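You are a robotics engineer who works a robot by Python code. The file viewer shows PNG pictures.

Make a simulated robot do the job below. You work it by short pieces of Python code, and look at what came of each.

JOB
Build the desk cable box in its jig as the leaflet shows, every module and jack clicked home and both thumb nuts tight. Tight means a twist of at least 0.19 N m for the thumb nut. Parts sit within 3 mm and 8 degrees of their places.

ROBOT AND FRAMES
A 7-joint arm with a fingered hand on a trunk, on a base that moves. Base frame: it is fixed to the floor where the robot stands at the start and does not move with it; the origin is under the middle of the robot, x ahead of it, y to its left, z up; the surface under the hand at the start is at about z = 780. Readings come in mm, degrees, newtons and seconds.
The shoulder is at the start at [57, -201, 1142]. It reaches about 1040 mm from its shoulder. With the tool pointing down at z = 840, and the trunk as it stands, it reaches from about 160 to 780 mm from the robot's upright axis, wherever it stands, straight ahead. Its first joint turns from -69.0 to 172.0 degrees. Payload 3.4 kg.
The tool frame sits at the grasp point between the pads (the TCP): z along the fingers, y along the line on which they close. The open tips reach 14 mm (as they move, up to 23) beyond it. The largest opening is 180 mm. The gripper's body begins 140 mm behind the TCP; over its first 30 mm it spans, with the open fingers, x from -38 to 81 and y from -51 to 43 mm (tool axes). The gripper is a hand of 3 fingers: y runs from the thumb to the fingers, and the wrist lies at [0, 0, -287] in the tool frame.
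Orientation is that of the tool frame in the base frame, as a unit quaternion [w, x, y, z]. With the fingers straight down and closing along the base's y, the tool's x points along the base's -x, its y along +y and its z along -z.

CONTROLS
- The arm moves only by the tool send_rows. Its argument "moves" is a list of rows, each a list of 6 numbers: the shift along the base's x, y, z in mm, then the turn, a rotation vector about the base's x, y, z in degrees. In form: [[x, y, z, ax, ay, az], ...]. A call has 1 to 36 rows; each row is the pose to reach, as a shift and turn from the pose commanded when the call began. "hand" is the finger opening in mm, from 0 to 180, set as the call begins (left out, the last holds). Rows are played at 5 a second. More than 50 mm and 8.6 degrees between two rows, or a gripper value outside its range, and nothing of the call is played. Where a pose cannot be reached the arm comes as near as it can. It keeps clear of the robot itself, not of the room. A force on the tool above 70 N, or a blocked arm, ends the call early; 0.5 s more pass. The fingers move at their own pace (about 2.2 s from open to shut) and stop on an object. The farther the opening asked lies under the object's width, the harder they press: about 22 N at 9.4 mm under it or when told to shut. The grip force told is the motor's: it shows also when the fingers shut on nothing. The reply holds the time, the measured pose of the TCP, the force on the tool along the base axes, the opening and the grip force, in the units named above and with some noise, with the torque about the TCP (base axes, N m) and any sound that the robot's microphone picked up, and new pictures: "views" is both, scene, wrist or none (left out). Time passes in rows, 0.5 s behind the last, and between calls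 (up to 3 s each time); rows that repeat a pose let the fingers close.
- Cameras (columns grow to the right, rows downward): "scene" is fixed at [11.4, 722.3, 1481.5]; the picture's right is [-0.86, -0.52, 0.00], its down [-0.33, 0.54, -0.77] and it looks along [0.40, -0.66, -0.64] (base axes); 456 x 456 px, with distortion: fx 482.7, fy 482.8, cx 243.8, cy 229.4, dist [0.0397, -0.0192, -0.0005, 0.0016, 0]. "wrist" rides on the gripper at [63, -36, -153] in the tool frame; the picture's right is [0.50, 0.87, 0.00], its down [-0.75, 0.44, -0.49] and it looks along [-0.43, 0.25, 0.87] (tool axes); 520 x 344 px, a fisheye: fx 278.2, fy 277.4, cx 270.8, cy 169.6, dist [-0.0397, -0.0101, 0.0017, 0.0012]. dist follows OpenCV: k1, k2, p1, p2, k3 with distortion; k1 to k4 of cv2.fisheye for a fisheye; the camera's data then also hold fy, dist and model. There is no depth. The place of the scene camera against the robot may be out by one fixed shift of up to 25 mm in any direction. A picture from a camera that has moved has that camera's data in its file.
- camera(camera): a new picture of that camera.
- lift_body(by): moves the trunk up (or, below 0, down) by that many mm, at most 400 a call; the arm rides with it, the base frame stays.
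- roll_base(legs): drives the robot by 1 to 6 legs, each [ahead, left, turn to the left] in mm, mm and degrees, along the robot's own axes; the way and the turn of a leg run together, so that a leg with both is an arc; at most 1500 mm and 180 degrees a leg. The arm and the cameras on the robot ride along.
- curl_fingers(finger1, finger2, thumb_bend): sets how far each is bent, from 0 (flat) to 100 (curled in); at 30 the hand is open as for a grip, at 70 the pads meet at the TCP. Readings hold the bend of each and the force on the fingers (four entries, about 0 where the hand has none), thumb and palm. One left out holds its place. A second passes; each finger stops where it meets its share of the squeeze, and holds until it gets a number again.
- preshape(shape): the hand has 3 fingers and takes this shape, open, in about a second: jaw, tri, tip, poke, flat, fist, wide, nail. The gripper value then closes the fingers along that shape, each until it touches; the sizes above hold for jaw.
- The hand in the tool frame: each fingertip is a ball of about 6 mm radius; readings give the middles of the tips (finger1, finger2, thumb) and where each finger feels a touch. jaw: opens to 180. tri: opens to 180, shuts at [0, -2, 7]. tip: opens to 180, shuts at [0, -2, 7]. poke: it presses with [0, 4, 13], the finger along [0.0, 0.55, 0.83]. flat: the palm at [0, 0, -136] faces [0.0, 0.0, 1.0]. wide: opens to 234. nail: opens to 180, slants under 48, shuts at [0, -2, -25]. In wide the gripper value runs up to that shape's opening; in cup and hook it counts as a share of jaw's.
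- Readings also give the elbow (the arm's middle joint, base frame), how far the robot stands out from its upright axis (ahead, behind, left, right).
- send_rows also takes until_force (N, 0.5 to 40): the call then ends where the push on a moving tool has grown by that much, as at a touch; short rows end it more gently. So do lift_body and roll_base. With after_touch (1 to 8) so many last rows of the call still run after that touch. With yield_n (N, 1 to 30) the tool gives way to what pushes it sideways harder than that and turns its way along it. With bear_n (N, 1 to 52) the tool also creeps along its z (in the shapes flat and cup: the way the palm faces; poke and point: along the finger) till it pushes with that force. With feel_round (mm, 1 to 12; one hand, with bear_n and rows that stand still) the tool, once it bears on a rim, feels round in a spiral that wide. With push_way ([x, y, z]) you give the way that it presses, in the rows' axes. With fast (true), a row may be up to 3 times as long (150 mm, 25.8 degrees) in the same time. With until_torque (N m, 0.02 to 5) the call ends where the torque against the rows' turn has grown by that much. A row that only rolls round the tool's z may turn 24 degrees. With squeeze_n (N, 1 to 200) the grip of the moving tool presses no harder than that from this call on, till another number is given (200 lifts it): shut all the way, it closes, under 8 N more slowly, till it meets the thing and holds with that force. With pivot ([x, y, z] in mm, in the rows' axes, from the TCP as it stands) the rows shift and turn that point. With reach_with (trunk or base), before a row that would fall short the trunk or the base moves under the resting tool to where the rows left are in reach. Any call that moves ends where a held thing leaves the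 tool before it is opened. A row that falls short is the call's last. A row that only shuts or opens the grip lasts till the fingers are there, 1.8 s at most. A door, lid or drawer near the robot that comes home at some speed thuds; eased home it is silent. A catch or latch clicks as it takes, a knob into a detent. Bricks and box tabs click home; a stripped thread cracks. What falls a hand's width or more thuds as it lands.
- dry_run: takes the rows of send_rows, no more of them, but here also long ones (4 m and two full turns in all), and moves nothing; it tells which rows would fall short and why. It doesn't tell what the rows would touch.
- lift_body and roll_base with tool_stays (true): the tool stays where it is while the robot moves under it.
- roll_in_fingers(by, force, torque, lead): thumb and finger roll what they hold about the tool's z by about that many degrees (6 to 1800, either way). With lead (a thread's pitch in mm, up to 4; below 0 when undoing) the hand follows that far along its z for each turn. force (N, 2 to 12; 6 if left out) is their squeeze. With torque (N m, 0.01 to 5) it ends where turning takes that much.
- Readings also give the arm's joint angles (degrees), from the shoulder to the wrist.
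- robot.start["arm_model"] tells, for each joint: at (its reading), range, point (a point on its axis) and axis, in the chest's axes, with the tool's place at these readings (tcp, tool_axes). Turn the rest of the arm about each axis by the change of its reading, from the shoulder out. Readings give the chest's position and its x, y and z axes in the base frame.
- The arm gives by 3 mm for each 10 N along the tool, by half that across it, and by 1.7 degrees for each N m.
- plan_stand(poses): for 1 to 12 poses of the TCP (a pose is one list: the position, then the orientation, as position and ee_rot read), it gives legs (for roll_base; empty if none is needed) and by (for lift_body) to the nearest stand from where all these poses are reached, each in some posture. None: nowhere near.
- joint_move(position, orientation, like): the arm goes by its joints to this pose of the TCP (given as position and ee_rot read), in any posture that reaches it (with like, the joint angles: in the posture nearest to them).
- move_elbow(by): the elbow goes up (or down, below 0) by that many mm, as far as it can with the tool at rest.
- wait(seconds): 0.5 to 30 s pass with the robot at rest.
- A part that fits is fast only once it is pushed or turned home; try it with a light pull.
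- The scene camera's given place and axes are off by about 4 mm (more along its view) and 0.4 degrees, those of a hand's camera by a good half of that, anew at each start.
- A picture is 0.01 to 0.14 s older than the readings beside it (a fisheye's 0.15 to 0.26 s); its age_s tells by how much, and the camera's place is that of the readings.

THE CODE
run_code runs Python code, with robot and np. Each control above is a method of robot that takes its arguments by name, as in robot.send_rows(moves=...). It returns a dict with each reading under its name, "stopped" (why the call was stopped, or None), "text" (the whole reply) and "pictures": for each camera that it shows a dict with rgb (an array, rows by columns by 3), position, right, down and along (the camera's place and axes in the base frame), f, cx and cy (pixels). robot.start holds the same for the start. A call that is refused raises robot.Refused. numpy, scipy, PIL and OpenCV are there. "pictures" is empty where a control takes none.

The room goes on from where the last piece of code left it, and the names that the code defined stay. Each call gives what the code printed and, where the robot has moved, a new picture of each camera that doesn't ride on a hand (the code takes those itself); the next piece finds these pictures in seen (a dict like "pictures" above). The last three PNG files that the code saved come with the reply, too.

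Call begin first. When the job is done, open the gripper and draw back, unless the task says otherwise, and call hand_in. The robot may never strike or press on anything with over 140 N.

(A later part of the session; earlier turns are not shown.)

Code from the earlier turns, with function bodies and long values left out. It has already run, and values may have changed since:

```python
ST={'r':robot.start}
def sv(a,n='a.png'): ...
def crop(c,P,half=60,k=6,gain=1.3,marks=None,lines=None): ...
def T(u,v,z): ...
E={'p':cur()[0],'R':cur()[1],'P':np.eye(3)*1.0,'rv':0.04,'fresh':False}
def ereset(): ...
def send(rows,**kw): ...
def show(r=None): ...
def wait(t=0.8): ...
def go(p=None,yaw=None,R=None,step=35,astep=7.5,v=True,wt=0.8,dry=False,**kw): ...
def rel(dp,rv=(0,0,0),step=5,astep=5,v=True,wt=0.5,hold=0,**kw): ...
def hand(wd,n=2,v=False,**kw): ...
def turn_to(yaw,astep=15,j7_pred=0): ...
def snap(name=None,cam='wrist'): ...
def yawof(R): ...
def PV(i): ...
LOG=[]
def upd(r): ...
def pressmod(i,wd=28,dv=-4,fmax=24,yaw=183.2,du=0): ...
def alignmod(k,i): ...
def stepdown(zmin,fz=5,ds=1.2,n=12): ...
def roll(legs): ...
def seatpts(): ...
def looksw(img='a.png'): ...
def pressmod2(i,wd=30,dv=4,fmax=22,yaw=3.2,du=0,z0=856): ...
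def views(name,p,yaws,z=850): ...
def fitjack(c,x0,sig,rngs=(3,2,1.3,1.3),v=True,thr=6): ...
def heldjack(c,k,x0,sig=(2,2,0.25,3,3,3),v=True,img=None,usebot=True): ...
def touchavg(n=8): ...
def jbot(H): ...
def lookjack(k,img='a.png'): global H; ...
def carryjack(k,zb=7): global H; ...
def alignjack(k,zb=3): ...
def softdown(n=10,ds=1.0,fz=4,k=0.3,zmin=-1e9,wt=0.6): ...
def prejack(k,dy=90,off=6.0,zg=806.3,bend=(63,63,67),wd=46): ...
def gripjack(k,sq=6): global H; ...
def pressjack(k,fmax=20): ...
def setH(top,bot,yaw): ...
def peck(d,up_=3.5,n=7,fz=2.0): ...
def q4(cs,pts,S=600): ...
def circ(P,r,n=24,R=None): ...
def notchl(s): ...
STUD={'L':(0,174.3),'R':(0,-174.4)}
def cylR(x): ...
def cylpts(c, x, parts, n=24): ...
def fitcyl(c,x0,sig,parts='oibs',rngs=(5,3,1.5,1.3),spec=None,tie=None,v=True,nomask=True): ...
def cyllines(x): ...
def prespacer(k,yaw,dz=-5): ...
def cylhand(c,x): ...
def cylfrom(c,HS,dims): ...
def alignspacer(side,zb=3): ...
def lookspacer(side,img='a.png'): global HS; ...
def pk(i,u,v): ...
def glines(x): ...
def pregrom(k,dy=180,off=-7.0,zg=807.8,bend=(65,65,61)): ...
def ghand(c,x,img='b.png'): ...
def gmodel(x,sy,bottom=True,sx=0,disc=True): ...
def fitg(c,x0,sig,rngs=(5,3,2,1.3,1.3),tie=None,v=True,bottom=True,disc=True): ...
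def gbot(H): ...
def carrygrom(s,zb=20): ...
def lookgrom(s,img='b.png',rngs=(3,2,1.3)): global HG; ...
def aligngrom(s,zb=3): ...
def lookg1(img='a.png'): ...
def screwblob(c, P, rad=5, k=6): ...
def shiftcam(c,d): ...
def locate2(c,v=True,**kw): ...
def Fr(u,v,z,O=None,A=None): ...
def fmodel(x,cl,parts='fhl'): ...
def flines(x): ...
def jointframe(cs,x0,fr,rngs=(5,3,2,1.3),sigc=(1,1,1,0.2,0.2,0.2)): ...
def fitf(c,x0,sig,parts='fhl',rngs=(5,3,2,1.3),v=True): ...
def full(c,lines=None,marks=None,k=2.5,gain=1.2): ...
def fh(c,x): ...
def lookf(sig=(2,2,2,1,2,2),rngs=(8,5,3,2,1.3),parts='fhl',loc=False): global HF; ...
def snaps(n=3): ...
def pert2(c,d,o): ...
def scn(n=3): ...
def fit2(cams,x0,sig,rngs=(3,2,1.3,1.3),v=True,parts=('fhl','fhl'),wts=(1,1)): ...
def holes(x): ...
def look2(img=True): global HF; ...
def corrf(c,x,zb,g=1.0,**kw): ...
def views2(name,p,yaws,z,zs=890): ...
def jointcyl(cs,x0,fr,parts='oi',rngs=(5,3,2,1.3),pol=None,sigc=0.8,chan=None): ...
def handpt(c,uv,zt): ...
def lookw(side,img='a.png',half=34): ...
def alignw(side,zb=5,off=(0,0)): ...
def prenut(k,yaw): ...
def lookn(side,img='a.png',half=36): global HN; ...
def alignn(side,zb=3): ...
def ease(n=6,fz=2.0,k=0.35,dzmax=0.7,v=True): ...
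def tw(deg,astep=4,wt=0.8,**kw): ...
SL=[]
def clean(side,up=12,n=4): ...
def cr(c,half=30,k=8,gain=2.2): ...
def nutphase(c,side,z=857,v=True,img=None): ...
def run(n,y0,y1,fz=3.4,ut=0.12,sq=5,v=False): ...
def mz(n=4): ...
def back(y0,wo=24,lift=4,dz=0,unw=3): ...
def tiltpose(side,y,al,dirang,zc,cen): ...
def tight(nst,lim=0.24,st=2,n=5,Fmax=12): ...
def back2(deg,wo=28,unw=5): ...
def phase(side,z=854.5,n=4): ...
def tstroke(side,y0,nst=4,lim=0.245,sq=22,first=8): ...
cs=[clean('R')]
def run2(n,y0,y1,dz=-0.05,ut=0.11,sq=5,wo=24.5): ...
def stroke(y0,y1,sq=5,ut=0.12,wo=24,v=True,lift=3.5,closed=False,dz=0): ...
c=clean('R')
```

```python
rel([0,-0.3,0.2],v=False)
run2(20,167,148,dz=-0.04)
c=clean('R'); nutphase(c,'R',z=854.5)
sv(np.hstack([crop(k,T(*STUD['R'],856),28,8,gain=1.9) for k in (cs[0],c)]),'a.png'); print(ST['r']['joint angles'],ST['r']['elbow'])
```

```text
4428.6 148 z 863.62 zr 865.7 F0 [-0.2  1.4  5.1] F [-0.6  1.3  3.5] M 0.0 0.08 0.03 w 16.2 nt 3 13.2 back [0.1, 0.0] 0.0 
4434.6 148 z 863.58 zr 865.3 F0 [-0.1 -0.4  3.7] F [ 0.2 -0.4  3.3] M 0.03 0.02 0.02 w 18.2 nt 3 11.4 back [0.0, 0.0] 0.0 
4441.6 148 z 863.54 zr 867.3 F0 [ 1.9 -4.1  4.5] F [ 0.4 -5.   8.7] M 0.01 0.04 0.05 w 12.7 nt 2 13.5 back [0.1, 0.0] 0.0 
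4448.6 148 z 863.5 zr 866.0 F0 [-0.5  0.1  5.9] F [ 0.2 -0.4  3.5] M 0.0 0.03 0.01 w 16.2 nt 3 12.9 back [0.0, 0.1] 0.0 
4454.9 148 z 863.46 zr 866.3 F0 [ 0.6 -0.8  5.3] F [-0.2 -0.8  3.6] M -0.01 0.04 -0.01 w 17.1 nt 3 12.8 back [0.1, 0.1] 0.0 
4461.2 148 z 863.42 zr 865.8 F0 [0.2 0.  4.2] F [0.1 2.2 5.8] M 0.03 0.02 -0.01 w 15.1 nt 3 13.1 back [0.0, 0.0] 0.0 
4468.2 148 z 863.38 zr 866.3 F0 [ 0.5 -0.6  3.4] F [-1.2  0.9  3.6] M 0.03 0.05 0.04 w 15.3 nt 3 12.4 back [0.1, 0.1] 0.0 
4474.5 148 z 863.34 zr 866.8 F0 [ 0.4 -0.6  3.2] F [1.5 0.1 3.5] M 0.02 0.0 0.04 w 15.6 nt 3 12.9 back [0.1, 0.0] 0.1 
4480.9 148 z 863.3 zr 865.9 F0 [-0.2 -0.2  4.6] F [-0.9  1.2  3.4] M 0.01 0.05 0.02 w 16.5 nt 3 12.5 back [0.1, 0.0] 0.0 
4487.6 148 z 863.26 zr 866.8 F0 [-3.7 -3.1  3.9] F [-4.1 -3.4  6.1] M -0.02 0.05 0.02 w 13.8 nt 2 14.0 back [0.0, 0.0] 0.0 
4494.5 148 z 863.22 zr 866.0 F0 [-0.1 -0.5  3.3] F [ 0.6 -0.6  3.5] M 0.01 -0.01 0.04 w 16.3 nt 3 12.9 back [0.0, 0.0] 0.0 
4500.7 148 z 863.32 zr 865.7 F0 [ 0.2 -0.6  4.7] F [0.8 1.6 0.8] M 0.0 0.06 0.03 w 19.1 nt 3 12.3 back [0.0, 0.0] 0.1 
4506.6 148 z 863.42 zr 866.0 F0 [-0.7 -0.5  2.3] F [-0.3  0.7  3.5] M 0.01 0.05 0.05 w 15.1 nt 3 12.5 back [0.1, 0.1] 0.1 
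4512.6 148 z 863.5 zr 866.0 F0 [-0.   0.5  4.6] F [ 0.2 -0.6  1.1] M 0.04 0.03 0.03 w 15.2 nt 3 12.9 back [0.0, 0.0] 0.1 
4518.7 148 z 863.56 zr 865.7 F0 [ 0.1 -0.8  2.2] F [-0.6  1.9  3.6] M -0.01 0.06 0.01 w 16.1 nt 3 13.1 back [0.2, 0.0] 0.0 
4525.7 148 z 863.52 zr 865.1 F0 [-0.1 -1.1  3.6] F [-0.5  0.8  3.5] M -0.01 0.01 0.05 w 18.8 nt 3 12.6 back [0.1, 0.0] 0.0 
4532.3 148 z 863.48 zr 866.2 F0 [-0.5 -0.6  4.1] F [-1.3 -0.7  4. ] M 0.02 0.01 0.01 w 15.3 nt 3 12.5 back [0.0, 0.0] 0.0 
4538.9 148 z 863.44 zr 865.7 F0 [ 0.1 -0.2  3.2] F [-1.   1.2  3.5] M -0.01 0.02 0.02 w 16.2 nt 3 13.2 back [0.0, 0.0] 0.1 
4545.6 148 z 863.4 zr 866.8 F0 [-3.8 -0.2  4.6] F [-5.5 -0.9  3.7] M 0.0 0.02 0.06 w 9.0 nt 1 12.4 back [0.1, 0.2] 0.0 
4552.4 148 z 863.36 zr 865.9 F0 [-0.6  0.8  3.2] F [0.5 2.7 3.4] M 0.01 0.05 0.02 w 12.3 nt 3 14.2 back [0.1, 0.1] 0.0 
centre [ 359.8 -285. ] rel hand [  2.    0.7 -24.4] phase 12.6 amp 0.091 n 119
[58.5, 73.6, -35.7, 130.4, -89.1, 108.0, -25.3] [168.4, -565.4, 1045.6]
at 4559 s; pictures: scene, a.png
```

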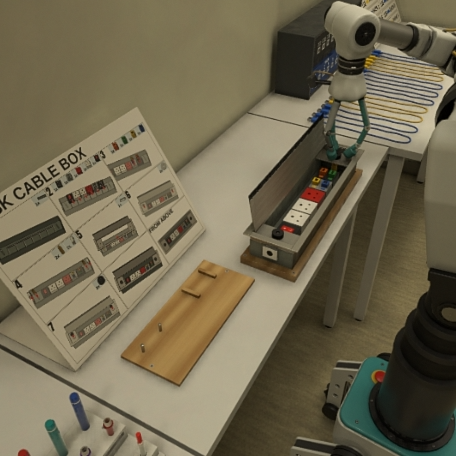

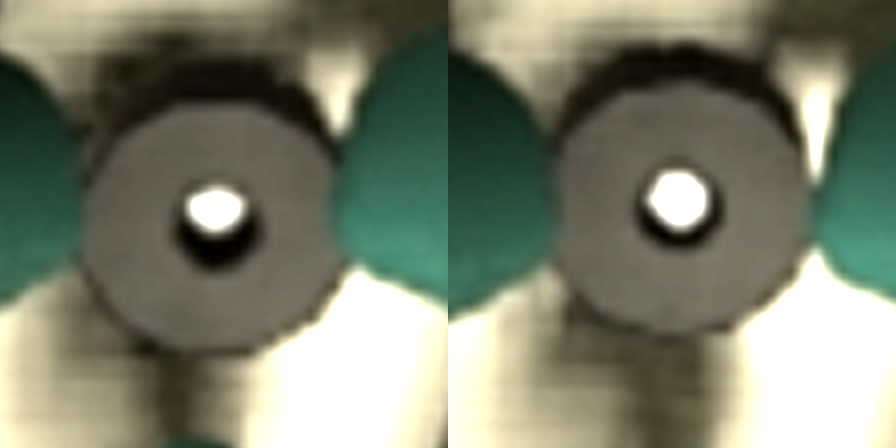

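```python
ereset(); 
for j in range(4): rel([0,0,1.0*(-1)**j],v=False)
show()
rel([0.9,0.3,-1.3],v=False,until_force=3); show()
run2(14,167,148,dz=-0.04)
c=clean('R'); nutphase(c,'R',z=853.5)
sv(np.hstack([crop(k,T(*STUD['R'],856),28,8,gain=1.9) for k in (cs[0],c)]),'a.png'); print(ST['r']['joint angles'],ST['r']['elbow'])
```

```text
t=4563.4 est=[ 357.1 -284.2  865.6] rd=[ 357.9 -283.5  866.4] T=[  -1.5 -173.5  865.6] ypr=[166.9   0.    0. ] F=[ 0.1 -0.2 -0.3] M=[0.05, 0.02, -0.02] w=24.3 g=0.1 ff=[0.0, 0.0, 0.0, 0.0, 0.0, 0.1] j7=-25.3 mean force: [-0.11, -0.54, -0.08]
t=4564.6 est=[ 357.5 -283.9  864.2] rd=[ 355.8 -283.9  863.9] T=[  -1.  -173.2  864.2] ypr=[166.9   0.    0. ] F=[ 0.2 -0.7  0.8] M=[-0.01, -0.01, -0.01] w=24.4 g=0.1 ff=[0.4, 0.0, 0.1, 0.0, 0.0, 0.0] j7=-25.4 mean force: [0.01, 0.19, 0.04] | touch: [[12.2, 6.5, 9.8], -, -]
4568.4 148 z 864.2 zr 865.5 F0 [ 0.6 -1.4  4.8] F [-1.6  0.9  4.1] M 0.04 0.07 0.02 w 18.0 nt 3 12.3 back [0.3, 0.0] 0.1 
4574.4 148 z 864.16 zr 865.6 F0 [0.2 0.4 4.3] F [-0.5  0.8  5.7] M 0.01 0.05 0.08 w 16.1 nt 3 12.7 back [0.1, 0.0] 0.1 
4581.5 148 z 864.25 zr 865.0 F0 [ 0.  -0.1  2.7] F [-0.5  0.8  6. ] M 0.01 0.08 0.07 w 17.6 nt 3 12.3 back [0.0, 0.0] 0.0 
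4588.2 148 z 864.21 zr 866.3 F0 [-0.3 -0.6  5.3] F [-0.7  0.3  6.4] M 0.03 0.09 0.1 w 15.7 nt 3 13.0 back [0.1, 0.0] 0.0 
4595.0 148 z 864.17 zr 865.0 F0 [ 0.1 -0.9  4.6] F [ 0.8 -1.3  3.8] M 0.04 0.09 0.06 w 18.6 nt 3 12.8 back [0.0, 0.0] 0.1 
centre [ 359.7 -283.9] rel hand [  0.6  -1.9 -22.8] phase 8.5 amp 0.079 n 131
[60.6, 74.4, -38.5, 130.4, -88.9, 106.5, -25.5] [171.7, -566.7, 1050.2]
at 4601 s; pictures: scene, a.png
```

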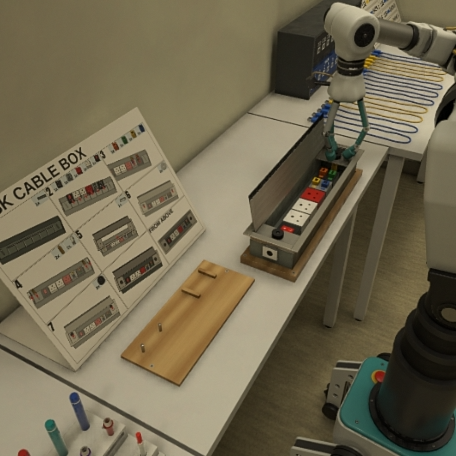

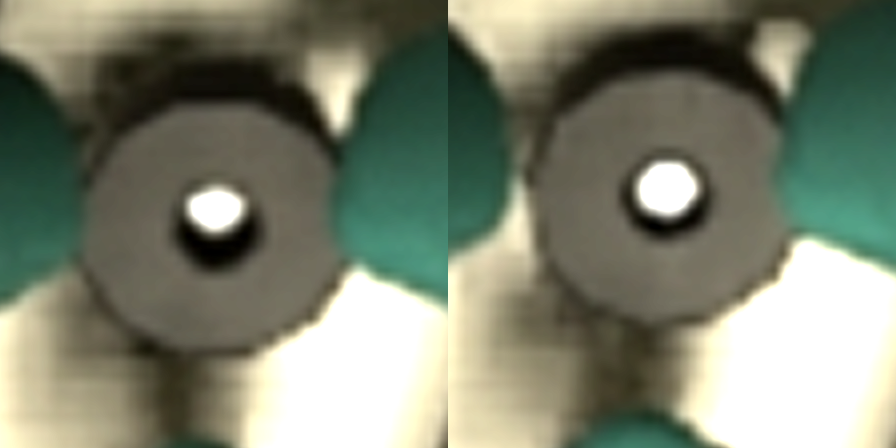

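```python
cenR=np.array([357.8,-285.2])
p,R=tiltpose('R',180,6,180-30,850.8,cenR); print(p)
rel([0,0,12],v=False); go(p+[0,0,17],R=R,step=3,astep=4,until_force=2); hand(29,n=3)
c=snap(); ph,x=nutphase(c,'R',z=853.5)
softdown(8,ds=1.0,fz=2.0,k=0.2)
wait(0.6); c=snap(); ph,x=nutphase(c,'R',z=853.5); print('want rel',np.array([*cenR,0])-p)
sv(crop(c,T(*STUD['R'],850),70,5,gain=1.6,lines=[[T(-45,-174.4-28.5,857.2),T(45,-174.4-28.5,857.2)],circ(T(*STUD['R'],853.5),12.25)]),'b.png')
```

```text
[ 357.2 -284.9  857.3]
t=4604.9 est=[ 357.1 -285.   874.3] rd=[ 356.2 -286.   874.7] T=[  -1.5 -174.3  874.3] ypr=[-179.8    5.2    3. ] F=[ 0.8 -0.7 -1.1] M=[0.0, 0.0, 0.0] w=25.7 g=0.1 ff=[0.1, 0.0, 0.0, 0.1, 0.1, 0.0] j7=-35.2 mean force: [0.13, -0.59, 0.04]
centre [ 359.8 -284.5] rel hand [  3.    0.1 -21.7] phase 9.4 amp 0.085 n 158
873.3 [355.2, -285.1, 873.2] [ 0.1  0.  -0. ] [0.0, 0.0] 0.1
872.1 [354.7, -286.8, 870.5] [-0.5  0.   0.1] [0.0, 0.0] 0.0
871.0 [356.6, -284.9, 869.4] [-0.1  0.1 -0.1] [0.0, 0.0] 0.0
869.9 [356.4, -284.6, 869.1] [-0.2 -0.1  0. ] [0.1, 0.1] 0.0
868.9 [355.6, -285.1, 867.9] [ 0.3 -0.2  0. ] [0.0, 0.0] 0.0
867.9 [355.6, -285.1, 867.9] [-0.1 -0.2  0. ] [0.0, 0.0] 0.0
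867.0 [356.2, -286.9, 868.5] [0.1 0.  0.1] [0.1, 0.1] 0.0
866.0 [356.5, -286.2, 866.3] [ 0.1  0.2 -0. ] [0.0, 0.0] 0.0
centre [ 359.1 -284.8] rel hand [  2.6   0.5 -13.6] phase 8.5 amp 0.07 n 148
want rel [   0.6   -0.3 -857.3]
at 4614 s; pictures: scene, b.png
```

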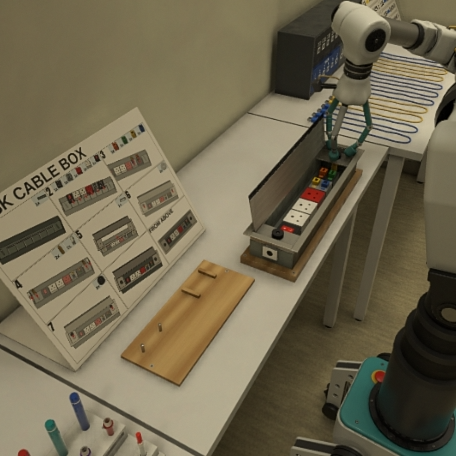

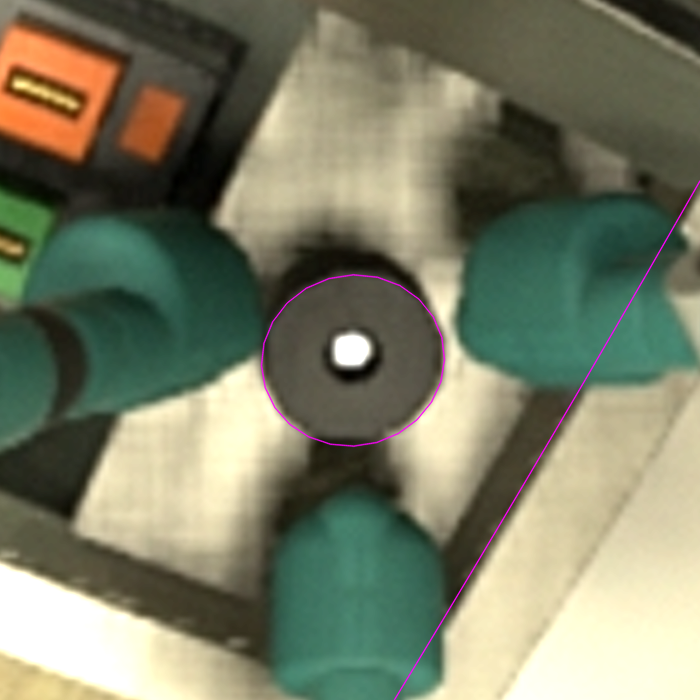

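```python
rel([1.5,0.6,0],v=False)
softdown(9,ds=0.97,fz=1.5,k=0.2)
wait(0.6); c=snap(); ph,x=nutphase(c,'R',z=853.5); show(); print(ST['r'].get('touch'))
sv(crop(c,T(*STUD['R'],850),70,5,gain=1.6),'b.png')
```

```text
865.1 [359.3, -285.6, 865.3] [-0.2 -0.1  0.1] [0.0, 0.0] 0.1
864.1 [359.1, -285.2, 864.9] [ 0.2  0.1 -0.1] [0.0, 0.1] 0.1
863.3 [358.3, -284.8, 865.0] [-0.3  0.3  0.4] [0.0, 0.0] 0.1
862.3 [358.7, -284.9, 862.5] [-0.2 -0.  -0.1] [0.1, 0.0] 0.1
861.4 [359.0, -285.4, 862.2] [-0.1  0.2  0.5] [0.0, 0.0] 0.0
860.4 [358.9, -285.8, 860.1] [-0.4  0.1  0. ] [0.0, 0.1] 0.0
859.4 [358.0, -286.5, 858.8] [ 0.  -0.4  0.1] [0.0, 0.0] 0.1
858.4 [359.0, -285.9, 858.3] [-0.1  0.1  0. ] [0.0, 0.0] 0.1
857.4 [357.1, -285.3, 857.1] [ 0.   0.1 -0.1] [0.0, 0.0] 0.0
centre [ 359.5 -284.3] rel hand [ 0.6 -0.  -5.8] phase 7.0 amp 0.079 n 155
t=4625.5 est=[ 358.2 -285.   857.4] rd=[ 357.1 -285.2  857.2] T=[  -0.5 -174.4  857.4] ypr=[-179.7    5.1    3. ] F=[-0.1 -0.6  0. ] M=[0.0, 0.02, -0.04] w=29.4 g=0.1 ff=[0.1, 0.0, 0.1, 0.1, 0.1, 0.0] j7=-35.9 mean force: [-0.05, -0.1, -0.12]
None
at 4626 s; pictures: scene, b.png
```

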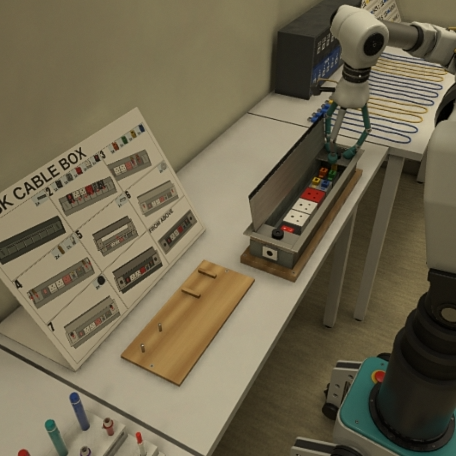

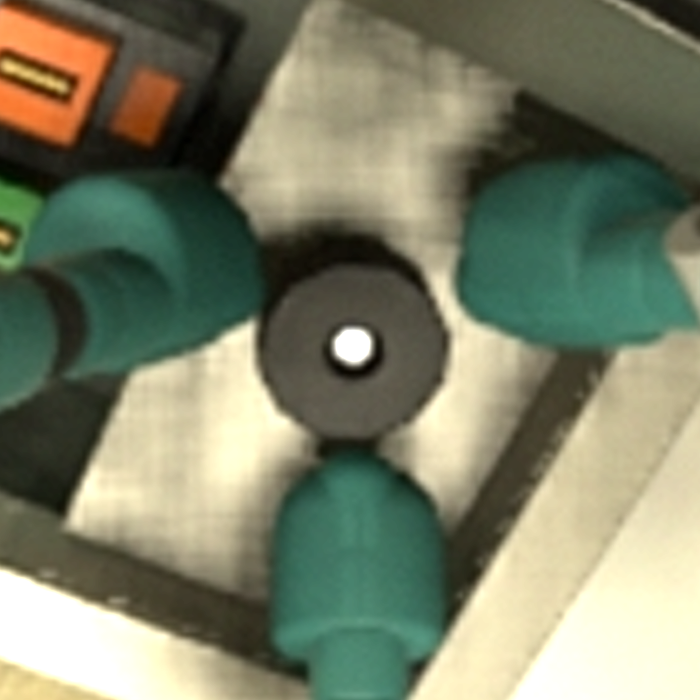

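```python
M0,_=mz(8); print(np.round(M0,3).tolist())
PR0=(E['p'].copy(),E['R'])
def tstroke(side,P0,total=16,first=8,lim=0.245,sq=15,z=853.5,wo=31.5):
    hand(0,n=6,squeeze_n=sq); M,F=mz(2); print('closed',np.round(M,3).tolist(),F,ST['r']['gripper_width'])
    r=rel([0,0,0],[0,0,-first],astep=2,v=False,wt=0,until_torque=0.3); a=first; ok=not r['stopped']; Ms=[]
    while ok and a<total-0.1:
        r=rel([0,0,0],[0,0,-2],astep=2,v=False,wt=0); a+=2; M,F=mz(5); q=ST['r']; Ms.append(M[2])
        print(a,'M',np.round(M,3).tolist(),'F',F.round(1),'w',q['gripper_width'],q['finger forces'][:2],q['finger forces'][4])
        if r['stopped'] or M[2]-M0[2]>lim or np.linalg.norm(F)>8: break
    print(ST['r'].get('touch'))
    rel([0,0,0],[0,0,6],v=False,wt=0); qo=hand(wo,n=6); wait(0.5); print('open',ST['r']['finger forces'],ST['r']['gripper_width'])
    r=go(P0[0],R=P0[1],step=1,astep=3,until_force=3,v=False); q=ST['r']; print('back',q['finger forces'],r['stopped'] or '')
    return Ms,phase(side,z=z),(not r['stopped'])
Ms,c,ok=tstroke('R',PR0)
```

```text
[-0.003, -0.014, 0.004]
closed [-0.015, 0.035, 0.005] [-0.1  0.3 -0. ] 21.3
10 M [-0.01, 0.042, 0.104] F [-2.9 -0.6  0.1] w 21.0 [12.9, 14.9] 15.8
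12 M [-0.004, 0.034, 0.09] F [-1.4  0.9 -0.1] w 20.8 [12.8, 13.9] 17.0
14 M [0.01, 0.014, 0.074] F [-0.2 -0.7  0. ] w 20.9 [13.5, 13.5] 15.3
16 M [-0.01, 0.028, 0.108] F [-1.7 -2.1  0.2] w 20.7 [13.3, 14.2] 14.8
[[10.6, 6.1, 6.6], [-8.2, 5.1, 6.3], [-0.2, -13.2, 6.9]]
open [0.0, 0.1, 0.0, 0.1, 0.1, 0.0] 31.3
back [0.2, 0.4, 0.0, 0.0, 0.0, 0.1] 
centre [ 360.1 -284.4] rel hand [ 0.1 -0.1 -3.4] phase -2.6 amp 0.156 n 167
at 4652 s; pictures: scene
```

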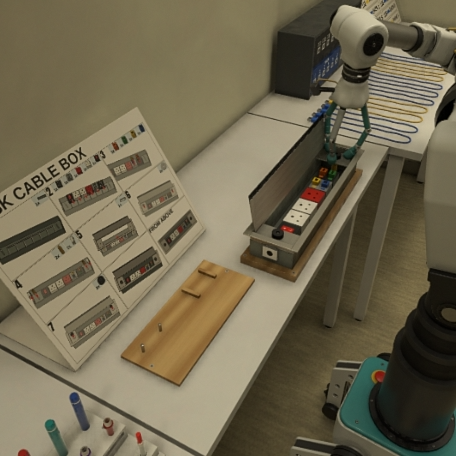

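```python
for j in range(5):
    Ms,c,ok=tstroke('R',PR0,total=18,first=12,sq=17)
    if not ok or not Ms or max(Ms)>0.24: break
```

```text
closed [0.02, 0.03, -0.075] [ 3.2  2.1 -0. ] 19.2
14 M [-0.012, 0.018, 0.124] F [ 3.9  0.8 -0.1] w 18.6 [16.9, 18.9] 16.7
16 M [0.004, 0.018, 0.106] F [ 3.6  2.4 -0.1] w 18.0 [16.4, 18.4] 17.1
18 M [0.004, 0.028, 0.122] F [ 2.8  0.9 -2.2] w 17.5 [17.4, 18.6] 15.6
[[9.8, 4.8, 5.4], [-9.0, 7.4, 7.5], [-1.3, -10.7, 6.6]]
open [0.1, 1.0, 0.0, 0.0, 0.0, 0.1] 31.5
back [0.9, 0.0, 0.0, 0.0, 0.1, 0.0] 
centre [ 358.5 -285.4] rel hand [-0.7 -0.4 -5.8] phase 14.8 amp 0.056 n 162
closed [-0.02, -0.01, -0.055] [2.3 1.3 0.1] 19.5
14 M [-0.012, 0.006, 0.126] F [ 2.3 -1.  -0.1] w 19.3 [16.6, 18.7] 13.6
16 M [0.008, 0.01, 0.15] F [ 3.2 -0.4 -0.1] w 19.0 [17.0, 18.2] 13.6
18 M [-0.01, 0.006, 0.158] F [ 3.3 -0.   0.3] w 19.3 [17.4, 17.6] 12.9
[[9.0, 7.3, 7.1], [-11.3, 7.5, 7.3], [-0.9, -12.0, 7.4]]
open [0.0, 0.1, 0.1, 0.0, 0.1, 0.0] 31.5
back [0.4, 0.1, 0.0, 0.1, 0.0, 0.0] 
centre [ 358.5 -285.4] rel hand [-0.4 -0.7 -6. ] phase 4.8 amp 0.078 n 165
closed [-0.015, 0.01, -0.01] [-0.7  2.   0.1] 20.7
14 M [0.016, 0.034, 0.118] F [1.5 2.8 0.1] w 21.7 [16.0, 17.6] 16.3
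16 M [0.024, 0.048, 0.144] F [2.7 1.2 0.1] w 21.3 [15.4, 17.4] 15.4
18 M [0.018, 0.042, 0.142] F [ 2.8  0.6 -0.1] w 21.6 [14.7, 17.3] 14.8
[[9.5, 6.1, 5.2], [-11.0, 6.9, 7.0], [-0.7, -11.6, 6.4]]
open [0.1, 0.1, 0.0, 0.1, 0.0, 0.0] 32.9
back [0.6, 0.0, 0.0, 0.1, 0.0, 0.0] 
centre [ 358.1 -285.1] rel hand [-1.  -1.3 -5.1] phase -0.7 amp 0.082 n 156
closed [-0.005, -0.02, 0.005] [-0.   0.   0.1] 13.8
14 M [-0.032, -0.002, 0.08] F [-1.1 -0.2  0.1] w 14.2 [14.9, 19.3] 18.6
16 M [-0.018, -0.02, 0.052] F [-0.1 -1.6 -0.1] w 13.8 [15.0, 18.7] 18.6
18 M [0.0, -0.032, 0.096] F [-0.3 -1.4 -3. ] w 14.0 [14.4, 19.2] 18.5
[[10.4, 3.5, 7.8], [-11.6, 6.1, 8.7], [-0.1, -13.3, 6.7]]
open [0.1, 0.0, 0.0, 0.0, 0.0, 0.0] 30.1
back [1.2, 0.0, 0.0, 0.0, 0.0, 0.0] 
centre [ 358.6 -285.1] rel hand [-0.9 -0.3 -5. ] phase 11.4 amp 0.106 n 160
closed [0.01, 0.01, 0.015] [1.5 2.8 0. ] 20.1
14 M [0.026, 0.014, 0.174] F [-2.3  1.7 -0. ] w 20.5 [14.3, 14.5] 21.7
16 M [0.04, 0.024, 0.176] F [-3.1  0.5  0. ] w 20.8 [14.5, 13.6] 23.1
18 M [0.008, 0.008, 0.21] F [-2.  -1.6  0. ] w 20.6 [15.4, 13.2] 22.7
[[10.1, 3.8, 5.7], [-8.7, 5.9, 7.5], [-1.0, -13.1, 5.6]]
open [0.0, 0.0, 0.1, 0.1, 0.1, 0.1] 30.4
back [1.1, 0.0, 0.0, 0.0, 0.0, 0.1] 
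centre [ 358.8 -285.2] rel hand [-1.1  0.1 -4.9] phase 10.6 amp 0.089 n 157
at 4753 s; pictures: scene
```

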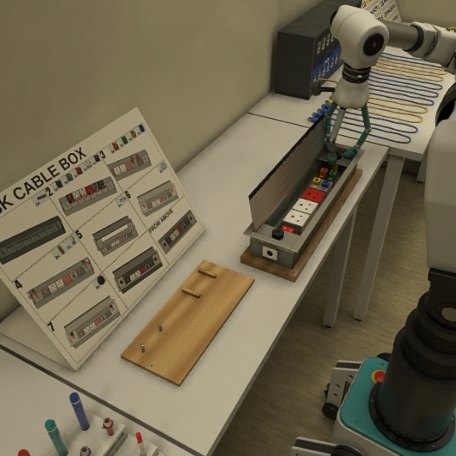

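```python
PR0=(PR0[0]+[-0.4,-0.1,0],PR0[1]); go(PR0[0],R=PR0[1],step=1,v=False)
pics=[c]
for j in range(3):
    Ms,c,ok=tstroke('R',PR0,total=18,first=8,sq=22); pics.append(c)
    if not ok or not Ms or max(Ms)>0.24: break
sv(np.hstack([crop(k,T(*STUD['R'],853.5),26,7,gain=1.9) for k in pics]),'a.png')
```

```text
closed [0.1, 0.04, -0.015] [1.6 5.1 5.5] 6.2
10 M [0.038, 0.004, -0.098] F [ 3.7  5.  -0.3] w 10.1 [22.0, 23.3] 25.3
12 M [0.034, -0.012, 0.002] F [ 3.9  4.8 -1.6] w 9.8 [22.7, 24.0] 25.0
14 M [-0.006, -0.018, 0.072] F [ 5.1  2.  -1.3] w 9.6 [23.8, 24.9] 24.2
16 M [0.006, -0.006, 0.142] F [4.5 3.5 0.4] w 9.5 [23.7, 25.9] 25.4
18 M [0.006, -0.006, 0.22] F [ 2.8  3.3 -1.3] w 9.8 [23.2, 27.2] 25.2
[[9.9, -2.1, 8.1], [-8.9, 9.6, 7.5], [0.2, -11.1, 6.8]]
open [0.0, 0.0, 0.0, 0.1, 0.0, 0.0] 32.9
back [0.1, 0.1, 0.0, 0.0, 0.0, 0.0] 
centre [ 357.9 -285.4] rel hand [-0.1 -1.1 -4.9] phase 9.5 amp 0.107 n 169
closed [-0.015, -0.01, -0.01] [ 2.   1.9 -0.2] 20.8
10 M [0.054, 0.028, 0.046] F [-2.5  6.9  2.6] w 8.6 [0.0, 0.0] 0.0
12 M [0.06, 0.04, 0.042] F [-4.7  6.6  2.9] w 8.6 [0.1, 0.0] 0.0
None
open [0.2, 0.0, 0.0, 0.0, 0.0, 0.1] 31.8
back [0.1, 0.1, 0.1, 0.1, 0.0, 0.0] 
centre [ 359.7 -285.3] rel hand [ 1.9 -1.4 -3.9] phase 9.9 amp 0.106 n 169
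closed [-0.005, 0.01, -0.02] [2.2 1.9 0. ] 20.8
10 M [0.034, 0.002, 0.146] F [ 0.6  5.4 -0.4] w 5.7 [0.0, 0.1] 37.1
!! t=4807.1 est=[ 358.7 -276.7  856.8] rd=[ 358.7 -276.7  856.8] T=[   0.5 -166.2  856.8] ypr=[170.2   5.1   2.1] F=[ 1.1  9.7 -1. ] M=[0.06, 0.01, 0.0] w=3.5 g=22.0 ff=[0.0, 0.0, 0.1, 0.0, 0.1, 0.0] j7=-24.8 stopped in row 1: the held thing left the tool; the commanded pose is now the measured one
12 M [0.038, 0.012, -0.006] F [0.1 6.8 0.3] w 1.3 [0.0, 0.1] 0.1
None
open [0.3, 0.1, 0.0, 0.1, 0.0, 0.0] 32.4
back [0.1, 0.4, 0.1, 0.0, 0.4, 0.1] 
centre [ 359.2 -286.2] rel hand [ 0.2  1.4 -4. ] phase 7.4 amp 0.125 n 163
at 4817 s; pictures: scene, a.png
```

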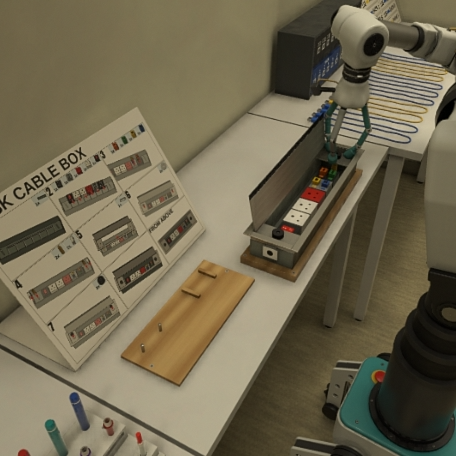

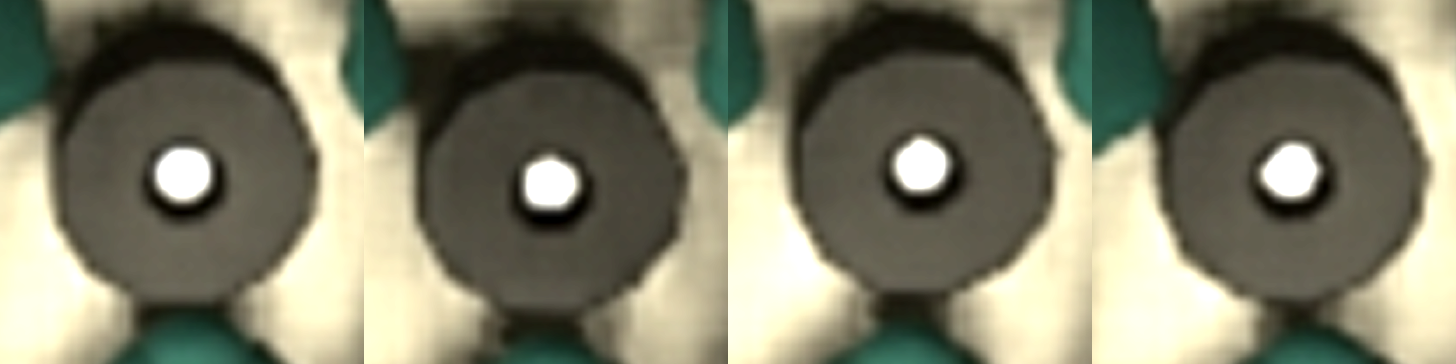

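```python
import re
def brief(t):
    d=dict(l.split(': ',1) for l in t.split('\n') if ': ' in l)
    return ' '.join(str(d.get(k,'-')).replace(' ','') for k in ('time_s','position','force','torque','gripper_width','grasp_force','bend','finger forces','fingertips','touch'))
last=None
for t in LOG[-150:]:
    b=brief(t); ts=float(b.split()[0]) if b.split()[0]!='-' else 0
    if ts>4752 and ('mean force' not in t or last is None or ts-last>1.9): print(b); last=ts
```

```text
4752.4 [358.9,-285.4,857.2] [-0.7,0.2,1.2] [0.0,0.0,-0.01] 30.3 0.0 [63.0,63.0,63.0] [0.9,0.1,0.0,0.0,0.1,0.0] [[17.8,12.6,6.9],[-18.5,11.1,8.0],[-0.3,-22.3,8.6]] [[46.7,23.9,-19.6],-,-]
4753.7 [358.7,-285.5,857.1] [-2.0,0.8,1.3] [0.01,-0.07,-0.06] 30.6 0.0 [63.0,63.0,63.0] [1.7,0.3,0.1,0.0,0.3,0.1] [[18.5,11.3,6.9],[-18.5,11.1,8.0],[-0.3,-22.3,8.6]] [[48.2,23.0,-20.8],-,-]
4756.3 [358.7,-284.9,859.6] [1.4,4.9,7.2] [0.17,0.0,-0.02] 2.1 0.0 [65.0,64.0,69.0] [0.0,0.4,0.0,0.0,5.1,0.1] [[14.3,7.8,11.6],[-15.8,8.8,9.8],[-0.4,-17.4,10.8]] [-,[-17.3,6.0,17.9],[-5.1,-17.9,18.4]]
4758.9 [358.8,-284.2,858.8] [0.3,6.2,0.6] [0.07,0.01,-0.07] 7.6 22.3 [67.0,66.0,68.0] [0.0,0.0,0.0,0.0,0.0,0.0] [[13.9,1.4,9.0],[-12.0,12.5,9.2],[0.4,-12.9,8.2]] -
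4759.7 [360.0,-283.5,856.6] [3.2,6.5,-1.6] [0.04,0.0,-0.15] 9.8 22.1 [68.0,67.0,67.0] [20.1,20.9,0.1,0.1,24.4,0.0] [[12.5,-1.8,8.1],[-9.4,11.2,7.9],[-0.6,-11.7,6.9]] [[10.3,-2.1,9.1],[-8.4,9.7,7.9],[0.0,-9.4,6.3]]
4761.8 [360.0,-283.4,856.4] [3.6,5.6,0.0] [0.05,0.0,-0.09] 10.0 21.9 [68.0,67.0,67.0] [21.8,22.9,0.1,0.0,25.0,0.0] [[12.5,-1.8,8.1],[-9.4,11.2,7.9],[-0.6,-11.7,6.9]] [[9.9,-2.5,7.8],[-8.9,9.8,8.1],[0.4,-10.3,6.9]]
4762.9 [360.0,-283.4,856.5] [3.9,6.0,-2.4] [0.04,0.02,-0.02] 10.0 22.0 [68.0,67.0,67.0] [22.1,23.2,0.0,0.1,25.3,0.1] [[12.5,-1.8,8.1],[-9.4,11.2,7.9],[-0.6,-11.7,6.9]] [[10.0,-2.2,8.5],[-8.8,9.8,7.0],[-0.3,-10.1,7.0]]
4764.9 [360.1,-283.5,856.6] [3.3,3.8,-1.8] [0.03,-0.02,0.02] 9.8 22.0 [68.0,67.0,67.0] [22.9,24.1,0.1,0.0,25.0,0.0] [[12.5,-1.8,8.1],[-9.4,11.2,7.9],[-0.6,-11.7,6.9]] [[9.6,-1.4,7.9],[-8.6,10.2,7.7],[0.5,-11.7,7.3]]
4766.3 [360.0,-283.3,856.5] [5.1,2.1,-0.4] [0.01,-0.04,0.05] 9.8 22.1 [68.0,67.0,67.0] [23.5,24.3,0.0,0.0,24.4,0.1] [[12.5,-1.8,8.1],[-9.4,11.2,7.9],[-0.6,-11.7,6.9]] [[9.3,-1.5,7.5],[-9.2,10.3,7.9],[0.4,-9.7,7.4]]
4768.4 [360.0,-283.3,856.5] [5.2,1.8,-1.2] [-0.03,-0.03,0.09] 9.6 22.1 [68.0,67.0,67.0] [23.9,24.9,0.0,0.0,24.1,0.0] [[12.5,-1.8,8.1],[-9.4,11.2,7.9],[-0.6,-11.7,6.9]] [[10.0,-2.0,7.5],[-8.6,10.0,7.3],[-0.3,-10.1,6.9]]
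4769.4 [360.0,-283.4,856.4] [5.0,2.9,0.4] [0.02,-0.03,0.14] 10.0 22.1 [68.0,67.0,67.0] [23.7,25.0,0.0,0.1,25.4,0.0] [[12.5,-1.8,8.1],[-9.4,11.2,7.9],[-0.6,-11.7,6.9]] [[10.0,-1.8,8.1],[-9.4,9.8,7.7],[-0.4,-10.2,7.0]]
4771.4 [360.0,-283.5,856.4] [5.1,3.2,0.8] [0.01,-0.01,0.16] 9.5 22.3 [68.0,67.0,67.0] [23.7,25.8,0.0,0.1,25.4,0.0] [[12.5,-1.8,8.1],[-9.4,11.2,7.9],[-0.6,-11.7,6.9]] [[9.9,-2.0,8.2],[-9.2,10.0,7.5],[0.1,-10.1,7.3]]
4772.7 [359.9,-283.4,856.4] [3.7,3.9,-1.0] [0.01,0.0,0.21] 9.6 21.9 [68.0,67.0,67.0] [23.4,26.4,0.0,0.0,25.8,0.0] [[12.5,-1.8,8.1],[-9.6,11.2,6.8],[-0.6,-11.7,6.9]] [[9.9,-2.0,8.1],[-8.6,9.8,7.5],[-0.4,-11.0,6.7]]
4774.8 [360.1,-283.5,856.5] [2.8,3.6,-1.1] [-0.03,0.01,0.25] 9.8 22.4 [68.0,67.0,67.0] [23.2,27.3,0.0,0.1,25.2,0.0] [[12.5,-1.8,8.1],[-10.9,10.3,7.5],[-0.6,-11.7,6.9]] [[10.0,-2.6,8.1],[-9.2,9.9,8.1],[0.3,-10.9,7.2]]
4776.2 [360.4,-283.8,856.7] [5.5,2.5,-1.3] [0.0,-0.03,0.16] 10.2 21.8 [68.0,66.0,67.0] [23.8,28.2,0.0,0.0,24.7,0.0] [[12.5,-0.6,7.8],[-10.4,9.3,8.7],[-0.6,-11.7,6.9]] [[10.2,-0.7,8.2],[-12.5,8.1,7.9],[0.6,-11.1,7.1]]
4779.2 [360.9,-284.8,856.6] [0.4,0.2,-0.9] [0.01,0.02,0.01] 32.9 0.0 [63.0,63.0,63.0] [0.0,0.0,0.0,0.0,0.0,0.0] [[19.1,11.5,7.1],[-19.9,11.2,6.9],[0.5,-22.2,7.0]] -
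4781.1 [357.2,-285.0,857.1] [-0.3,0.0,0.4] [0.0,-0.02,0.0] 32.9 0.0 [63.0,63.0,63.0] [0.2,0.0,0.0,0.0,0.0,0.0] [[19.1,11.5,7.1],[-19.9,11.2,6.9],[0.5,-22.2,7.0]] -
4783.6 [358.0,-285.6,856.9] [1.8,1.5,0.4] [0.01,0.01,-0.02] 20.9 21.9 [66.0,66.0,65.0] [18.4,20.4,0.1,0.0,20.9,0.0] [[12.3,7.3,6.4],[-12.7,8.1,7.2],[-0.1,-15.0,5.9]] [[10.3,7.1,5.9],[-10.0,6.6,7.2],[-1.4,-12.0,5.3]]
4786.0 [357.8,-285.7,856.9] [1.5,3.3,-0.8] [-0.02,-0.01,0.16] 20.9 22.0 [66.0,66.0,65.0] [21.9,19.9,0.1,0.0,20.1,0.0] [[13.9,6.5,6.8],[-11.9,9.3,7.5],[-0.1,-15.0,5.9]] [[11.7,6.0,6.1],[-9.1,6.6,6.7],[0.1,-11.2,5.6]]
4786.7 [357.9,-285.5,856.8] [2.8,4.0,0.3] [-0.01,-0.01,0.19] 21.3 21.9 [66.0,66.0,65.0] [23.0,20.9,0.1,0.0,20.1,0.1] [[13.9,6.5,6.8],[-11.9,9.3,7.5],[-0.8,-14.1,6.5]] [[10.8,5.6,7.0],[-9.4,7.4,6.8],[-0.4,-10.5,5.8]]
4788.8 [355.1,-283.2,859.9] [-5.3,7.4,3.9] [0.06,0.03,0.04] 7.7 21.8 [75.0,73.0,65.0] [0.0,20.7,0.0,0.0,0.0,0.1] [[-15.1,1.3,2.1],[-2.7,-11.8,1.9],[-0.2,-16.3,6.2]] [-,[-3.4,-9.3,2.7],-]
4790.0 [355.0,-282.6,859.6] [-4.6,7.3,3.4] [0.05,0.04,0.05] 8.6 22.6 [76.0,73.0,65.0] [0.0,0.1,0.0,0.0,0.0,0.0] [[-17.4,-0.5,0.6],[-2.7,-11.8,1.9],[0.7,-14.6,5.1]] -
4792.0 [355.0,-282.6,859.6] [-5.4,6.6,3.4] [0.03,0.04,0.02] 8.6 22.3 [76.0,73.0,65.0] [0.0,0.0,0.0,0.1,0.0,0.0] [[-17.4,-0.5,0.6],[-2.7,-11.8,1.9],[0.7,-14.6,5.1]] -
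4793.4 [356.6,-282.0,858.8] [-5.0,7.4,4.9] [0.07,0.02,0.04] 8.8 21.5 [76.0,73.0,65.0] [0.0,0.0,0.1,0.0,0.0,0.0] [[-17.4,-0.5,0.6],[-2.3,-11.6,0.2],[0.7,-14.6,5.1]] -
4796.8 [356.6,-281.6,859.0] [-0.4,0.7,-0.1] [-0.04,0.02,-0.01] 31.8 0.0 [63.0,63.0,63.0] [0.1,0.0,0.0,0.0,0.0,0.0] [[19.6,10.9,7.4],[-18.4,11.4,6.9],[0.0,-21.8,7.4]] -
4798.4 [358.5,-285.5,857.3] [-0.3,0.6,-0.1] [-0.02,-0.02,-0.02] 31.6 0.2 [63.0,63.0,63.0] [0.0,0.0,0.0,0.1,0.0,0.0] [[19.4,11.1,7.2],[-18.4,11.4,6.9],[0.0,-21.8,7.4]] -
4800.9 [358.8,-283.0,857.1] [2.6,1.7,-1.0] [0.0,-0.03,-0.01] 21.0 22.3 [66.0,67.0,65.0] [18.4,20.4,0.0,0.1,21.5,0.1] [[15.0,8.3,6.6],[-11.6,8.2,6.0],[0.2,-14.7,6.0]] [[12.5,7.0,7.4],[-9.5,6.5,6.6],[-0.4,-10.8,5.9]]
4803.2 [358.4,-282.9,857.0] [3.9,1.6,0.3] [0.05,-0.04,0.11] 21.3 22.0 [65.0,67.0,65.0] [22.0,20.1,0.1,0.1,20.2,0.1] [[14.9,6.4,6.5],[-10.8,8.9,6.4],[0.2,-14.7,6.0]] [[12.7,5.9,6.8],[-8.4,7.3,5.7],[0.3,-11.8,5.3]]
4803.9 [358.7,-282.9,857.0] [0.1,2.0,-0.2] [0.03,0.01,0.19] 21.0 21.7 [66.0,67.0,65.0] [22.1,21.4,0.0,0.0,20.1,0.0] [[14.9,6.4,6.5],[-10.8,8.9,6.4],[0.2,-14.7,6.0]] [[13.5,6.5,7.1],[-9.0,7.0,6.3],[-0.1,-10.9,6.5]]
4805.9 [358.4,-278.3,857.5] [1.3,11.8,0.4] [0.05,0.0,-0.02] 10.4 22.3 [76.0,73.0,66.0] [0.0,0.0,0.0,0.0,32.1,0.0] [[-17.8,3.9,-4.0],[-3.7,-12.1,0.7],[0.1,-10.2,5.0]] [-,-,[-1.9,-10.1,4.7]]
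4807.1 [358.7,-276.7,856.8] [1.1,9.7,-1.0] [0.06,0.01,0.0] 3.5 22.0 [76.0,73.0,68.0] [0.0,0.0,0.1,0.0,0.1,0.0] [[-19.9,2.7,-2.3],[-4.9,-11.7,2.3],[0.4,-8.3,6.2]] -
4809.2 [358.1,-278.2,857.2] [-0.1,6.5,0.2] [0.05,0.01,0.0] 1.3 21.8 [76.0,73.0,68.0] [0.1,0.1,0.1,0.1,0.1,0.0] [[-18.2,1.3,0.3],[-5.3,-11.6,2.8],[-0.2,-7.7,6.1]] -
4810.5 [358.4,-278.1,857.3] [0.4,6.8,1.3] [0.08,0.04,-0.01] 1.3 21.6 [76.0,73.0,68.0] [0.1,0.1,0.0,0.0,0.1,0.0] [[-18.2,1.3,0.3],[-5.3,-11.6,2.8],[-0.2,-7.7,6.1]] -
4813.8 [357.8,-278.5,857.8] [-3.1,-1.3,1.4] [0.03,-0.09,-0.13] 33.3 0.1 [61.0,63.0,63.0] [2.4,0.0,0.0,0.0,0.1,0.0] [[23.5,11.5,8.2],[-19.3,9.7,6.9],[0.4,-22.2,7.0]] [[50.5,23.0,-19.3],-,-]
4816.5 [358.4,-288.1,856.9] [-0.1,1.4,0.2] [-0.01,0.0,-0.03] 32.1 0.0 [63.0,63.0,63.0] [0.2,0.1,0.0,0.1,0.1,0.0] [[19.1,11.8,7.4],[-18.7,10.7,7.9],[0.4,-22.2,7.0]] -
at 4817 s; pictures: none, as the robot has not moved
```

```python
hand(28,n=3,squeeze_n=8)
rel([0,0,25],step=3,until_force=4,v=False); rel([-8,0,85],step=10,until_force=4,v=False)
go(T(-8,-174.4,975),180,v=False); turn_to(58); show()
r=upd(robot.move_elbow(by=70)); ereset(); wait(1); print(ST['r']['elbow'],ST['r']['joint angles'])
c=snap(); sv(full(c,k=2.2,gain=1.3),'a.png')
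```

```text
t=4832.3 est=[ 350.  -285.7  974.9] rd=[ 348.6 -286.   974.3] T=[  -8.6 -174.7  974.9] ypr=[58.  -0.1  0.1] F=[ 0.4  0.  -0.1] M=[0.0, 0.01, 0.02] w=26.5 g=0.1 ff=[0.1, 0.0, 0.1, 0.0, 0.0, 0.1] j7=86.6 mean force: [0.28, -0.05, 0.09]
[153.6, -568.1, 1178.9] [100.2, 77.1, -77.5, 126.4, -79.0, 102.8, 82.5]
at 4835 s; pictures: scene, a.png
```

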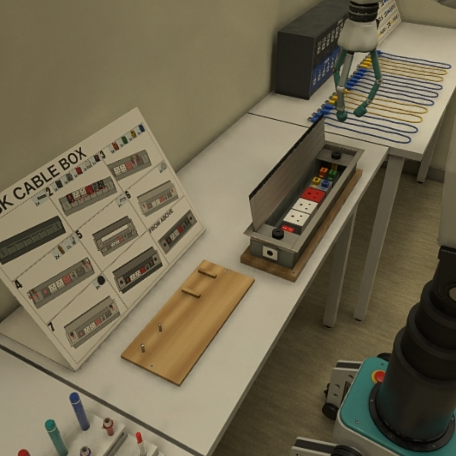

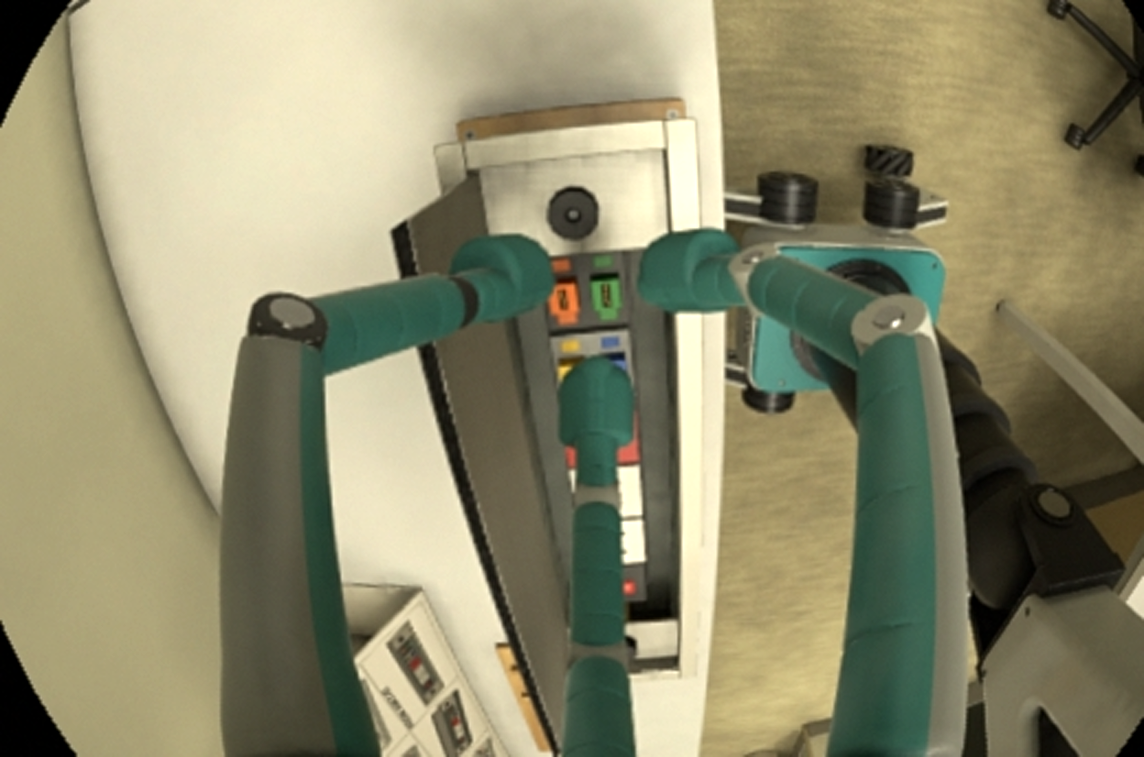

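```python
cenR=np.array([358.3,-285.2])
p,R=tiltpose('R',57,5,57+90,850.2,cenR); print(p)
go(p+[0,0,110],R=R,step=5,astep=4,v=False); go(p+[0,0,22],R=R,step=6,astep=4,until_force=2.5); hand(30,n=3)
softdown(4,ds=2.5,fz=2.0,k=0.2)
for j in range(2):
    wait(0.6); c=snap(); ph,x=nutphase(c,'R',z=853.5)
    d=(x[:3]-c['pose'][0]); zerr=c['pose'][0][2]-E['p'][2]
    want=np.array([*cenR,0])-p; e=d[:2]-want[:2]; print('err',e,'zerr',zerr)
    rel([*(e*0.6),-1],v=False)
sv(crop(c,T(*STUD['R'],850),70,5,gain=1.6),'b.png'); show()
```

```text
[ 357.8 -284.9  856.7]
t=4842.0 est=[ 358.3 -285.   879.1] rd=[ 359.4 -285.2  880.1] T=[  -0.3 -174.4  879.1] ypr=[57.   0.  -4.9] F=[ 0.   0.3 -0.7] M=[-0.03, -0.01, 0.01] w=26.5 g=0.0 ff=[0.0, 0.0, 0.1, 0.0, 0.0, 0.1] j7=86.1 mean force: [0.12, 0.14, 0.1]
876.8 [357.9, -285.0, 877.4] [ 0.3  0.  -0.1] [0.0, 0.1] 0.0
874.3 [358.7, -285.8, 874.1] [-0.  -0.  -0.1] [0.0, 0.1] 0.1
871.8 [359.6, -283.9, 871.9] [ 0.2 -0.1  0. ] [0.0, 0.0] 0.0
869.2 [357.6, -283.7, 868.7] [ 0.1  0.  -0.1] [0.1, 0.0] 0.0
centre [ 360.3 -284.1] rel hand [  1.8   1.1 -17.3] phase 7.2 amp 0.136 n 155
err [1.3 1.4] zerr 1.6255717740156115
centre [ 359.9 -284.6] rel hand [  0.5  -0.5 -15.5] phase 7.9 amp 0.106 n 153
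err [ 0.  -0.2] zerr 0.6449554246801199
t=4850.9 est=[ 359.2 -284.1  867.3] rd=[ 360.1 -284.6  867.2] T=[   0.7 -173.6  867.3] ypr=[56.9  0.1 -4.8] F=[ 0.4 -0.4  0.4] M=[0.0, 0.0, 0.01] w=28.5 g=0.1 ff=[0.0, 0.0, 0.1, 0.1, 0.0, 0.1] j7=86.5 mean force: [-0.05, 0.02, 0.08]
at 4851 s; pictures: scene, b.png
```

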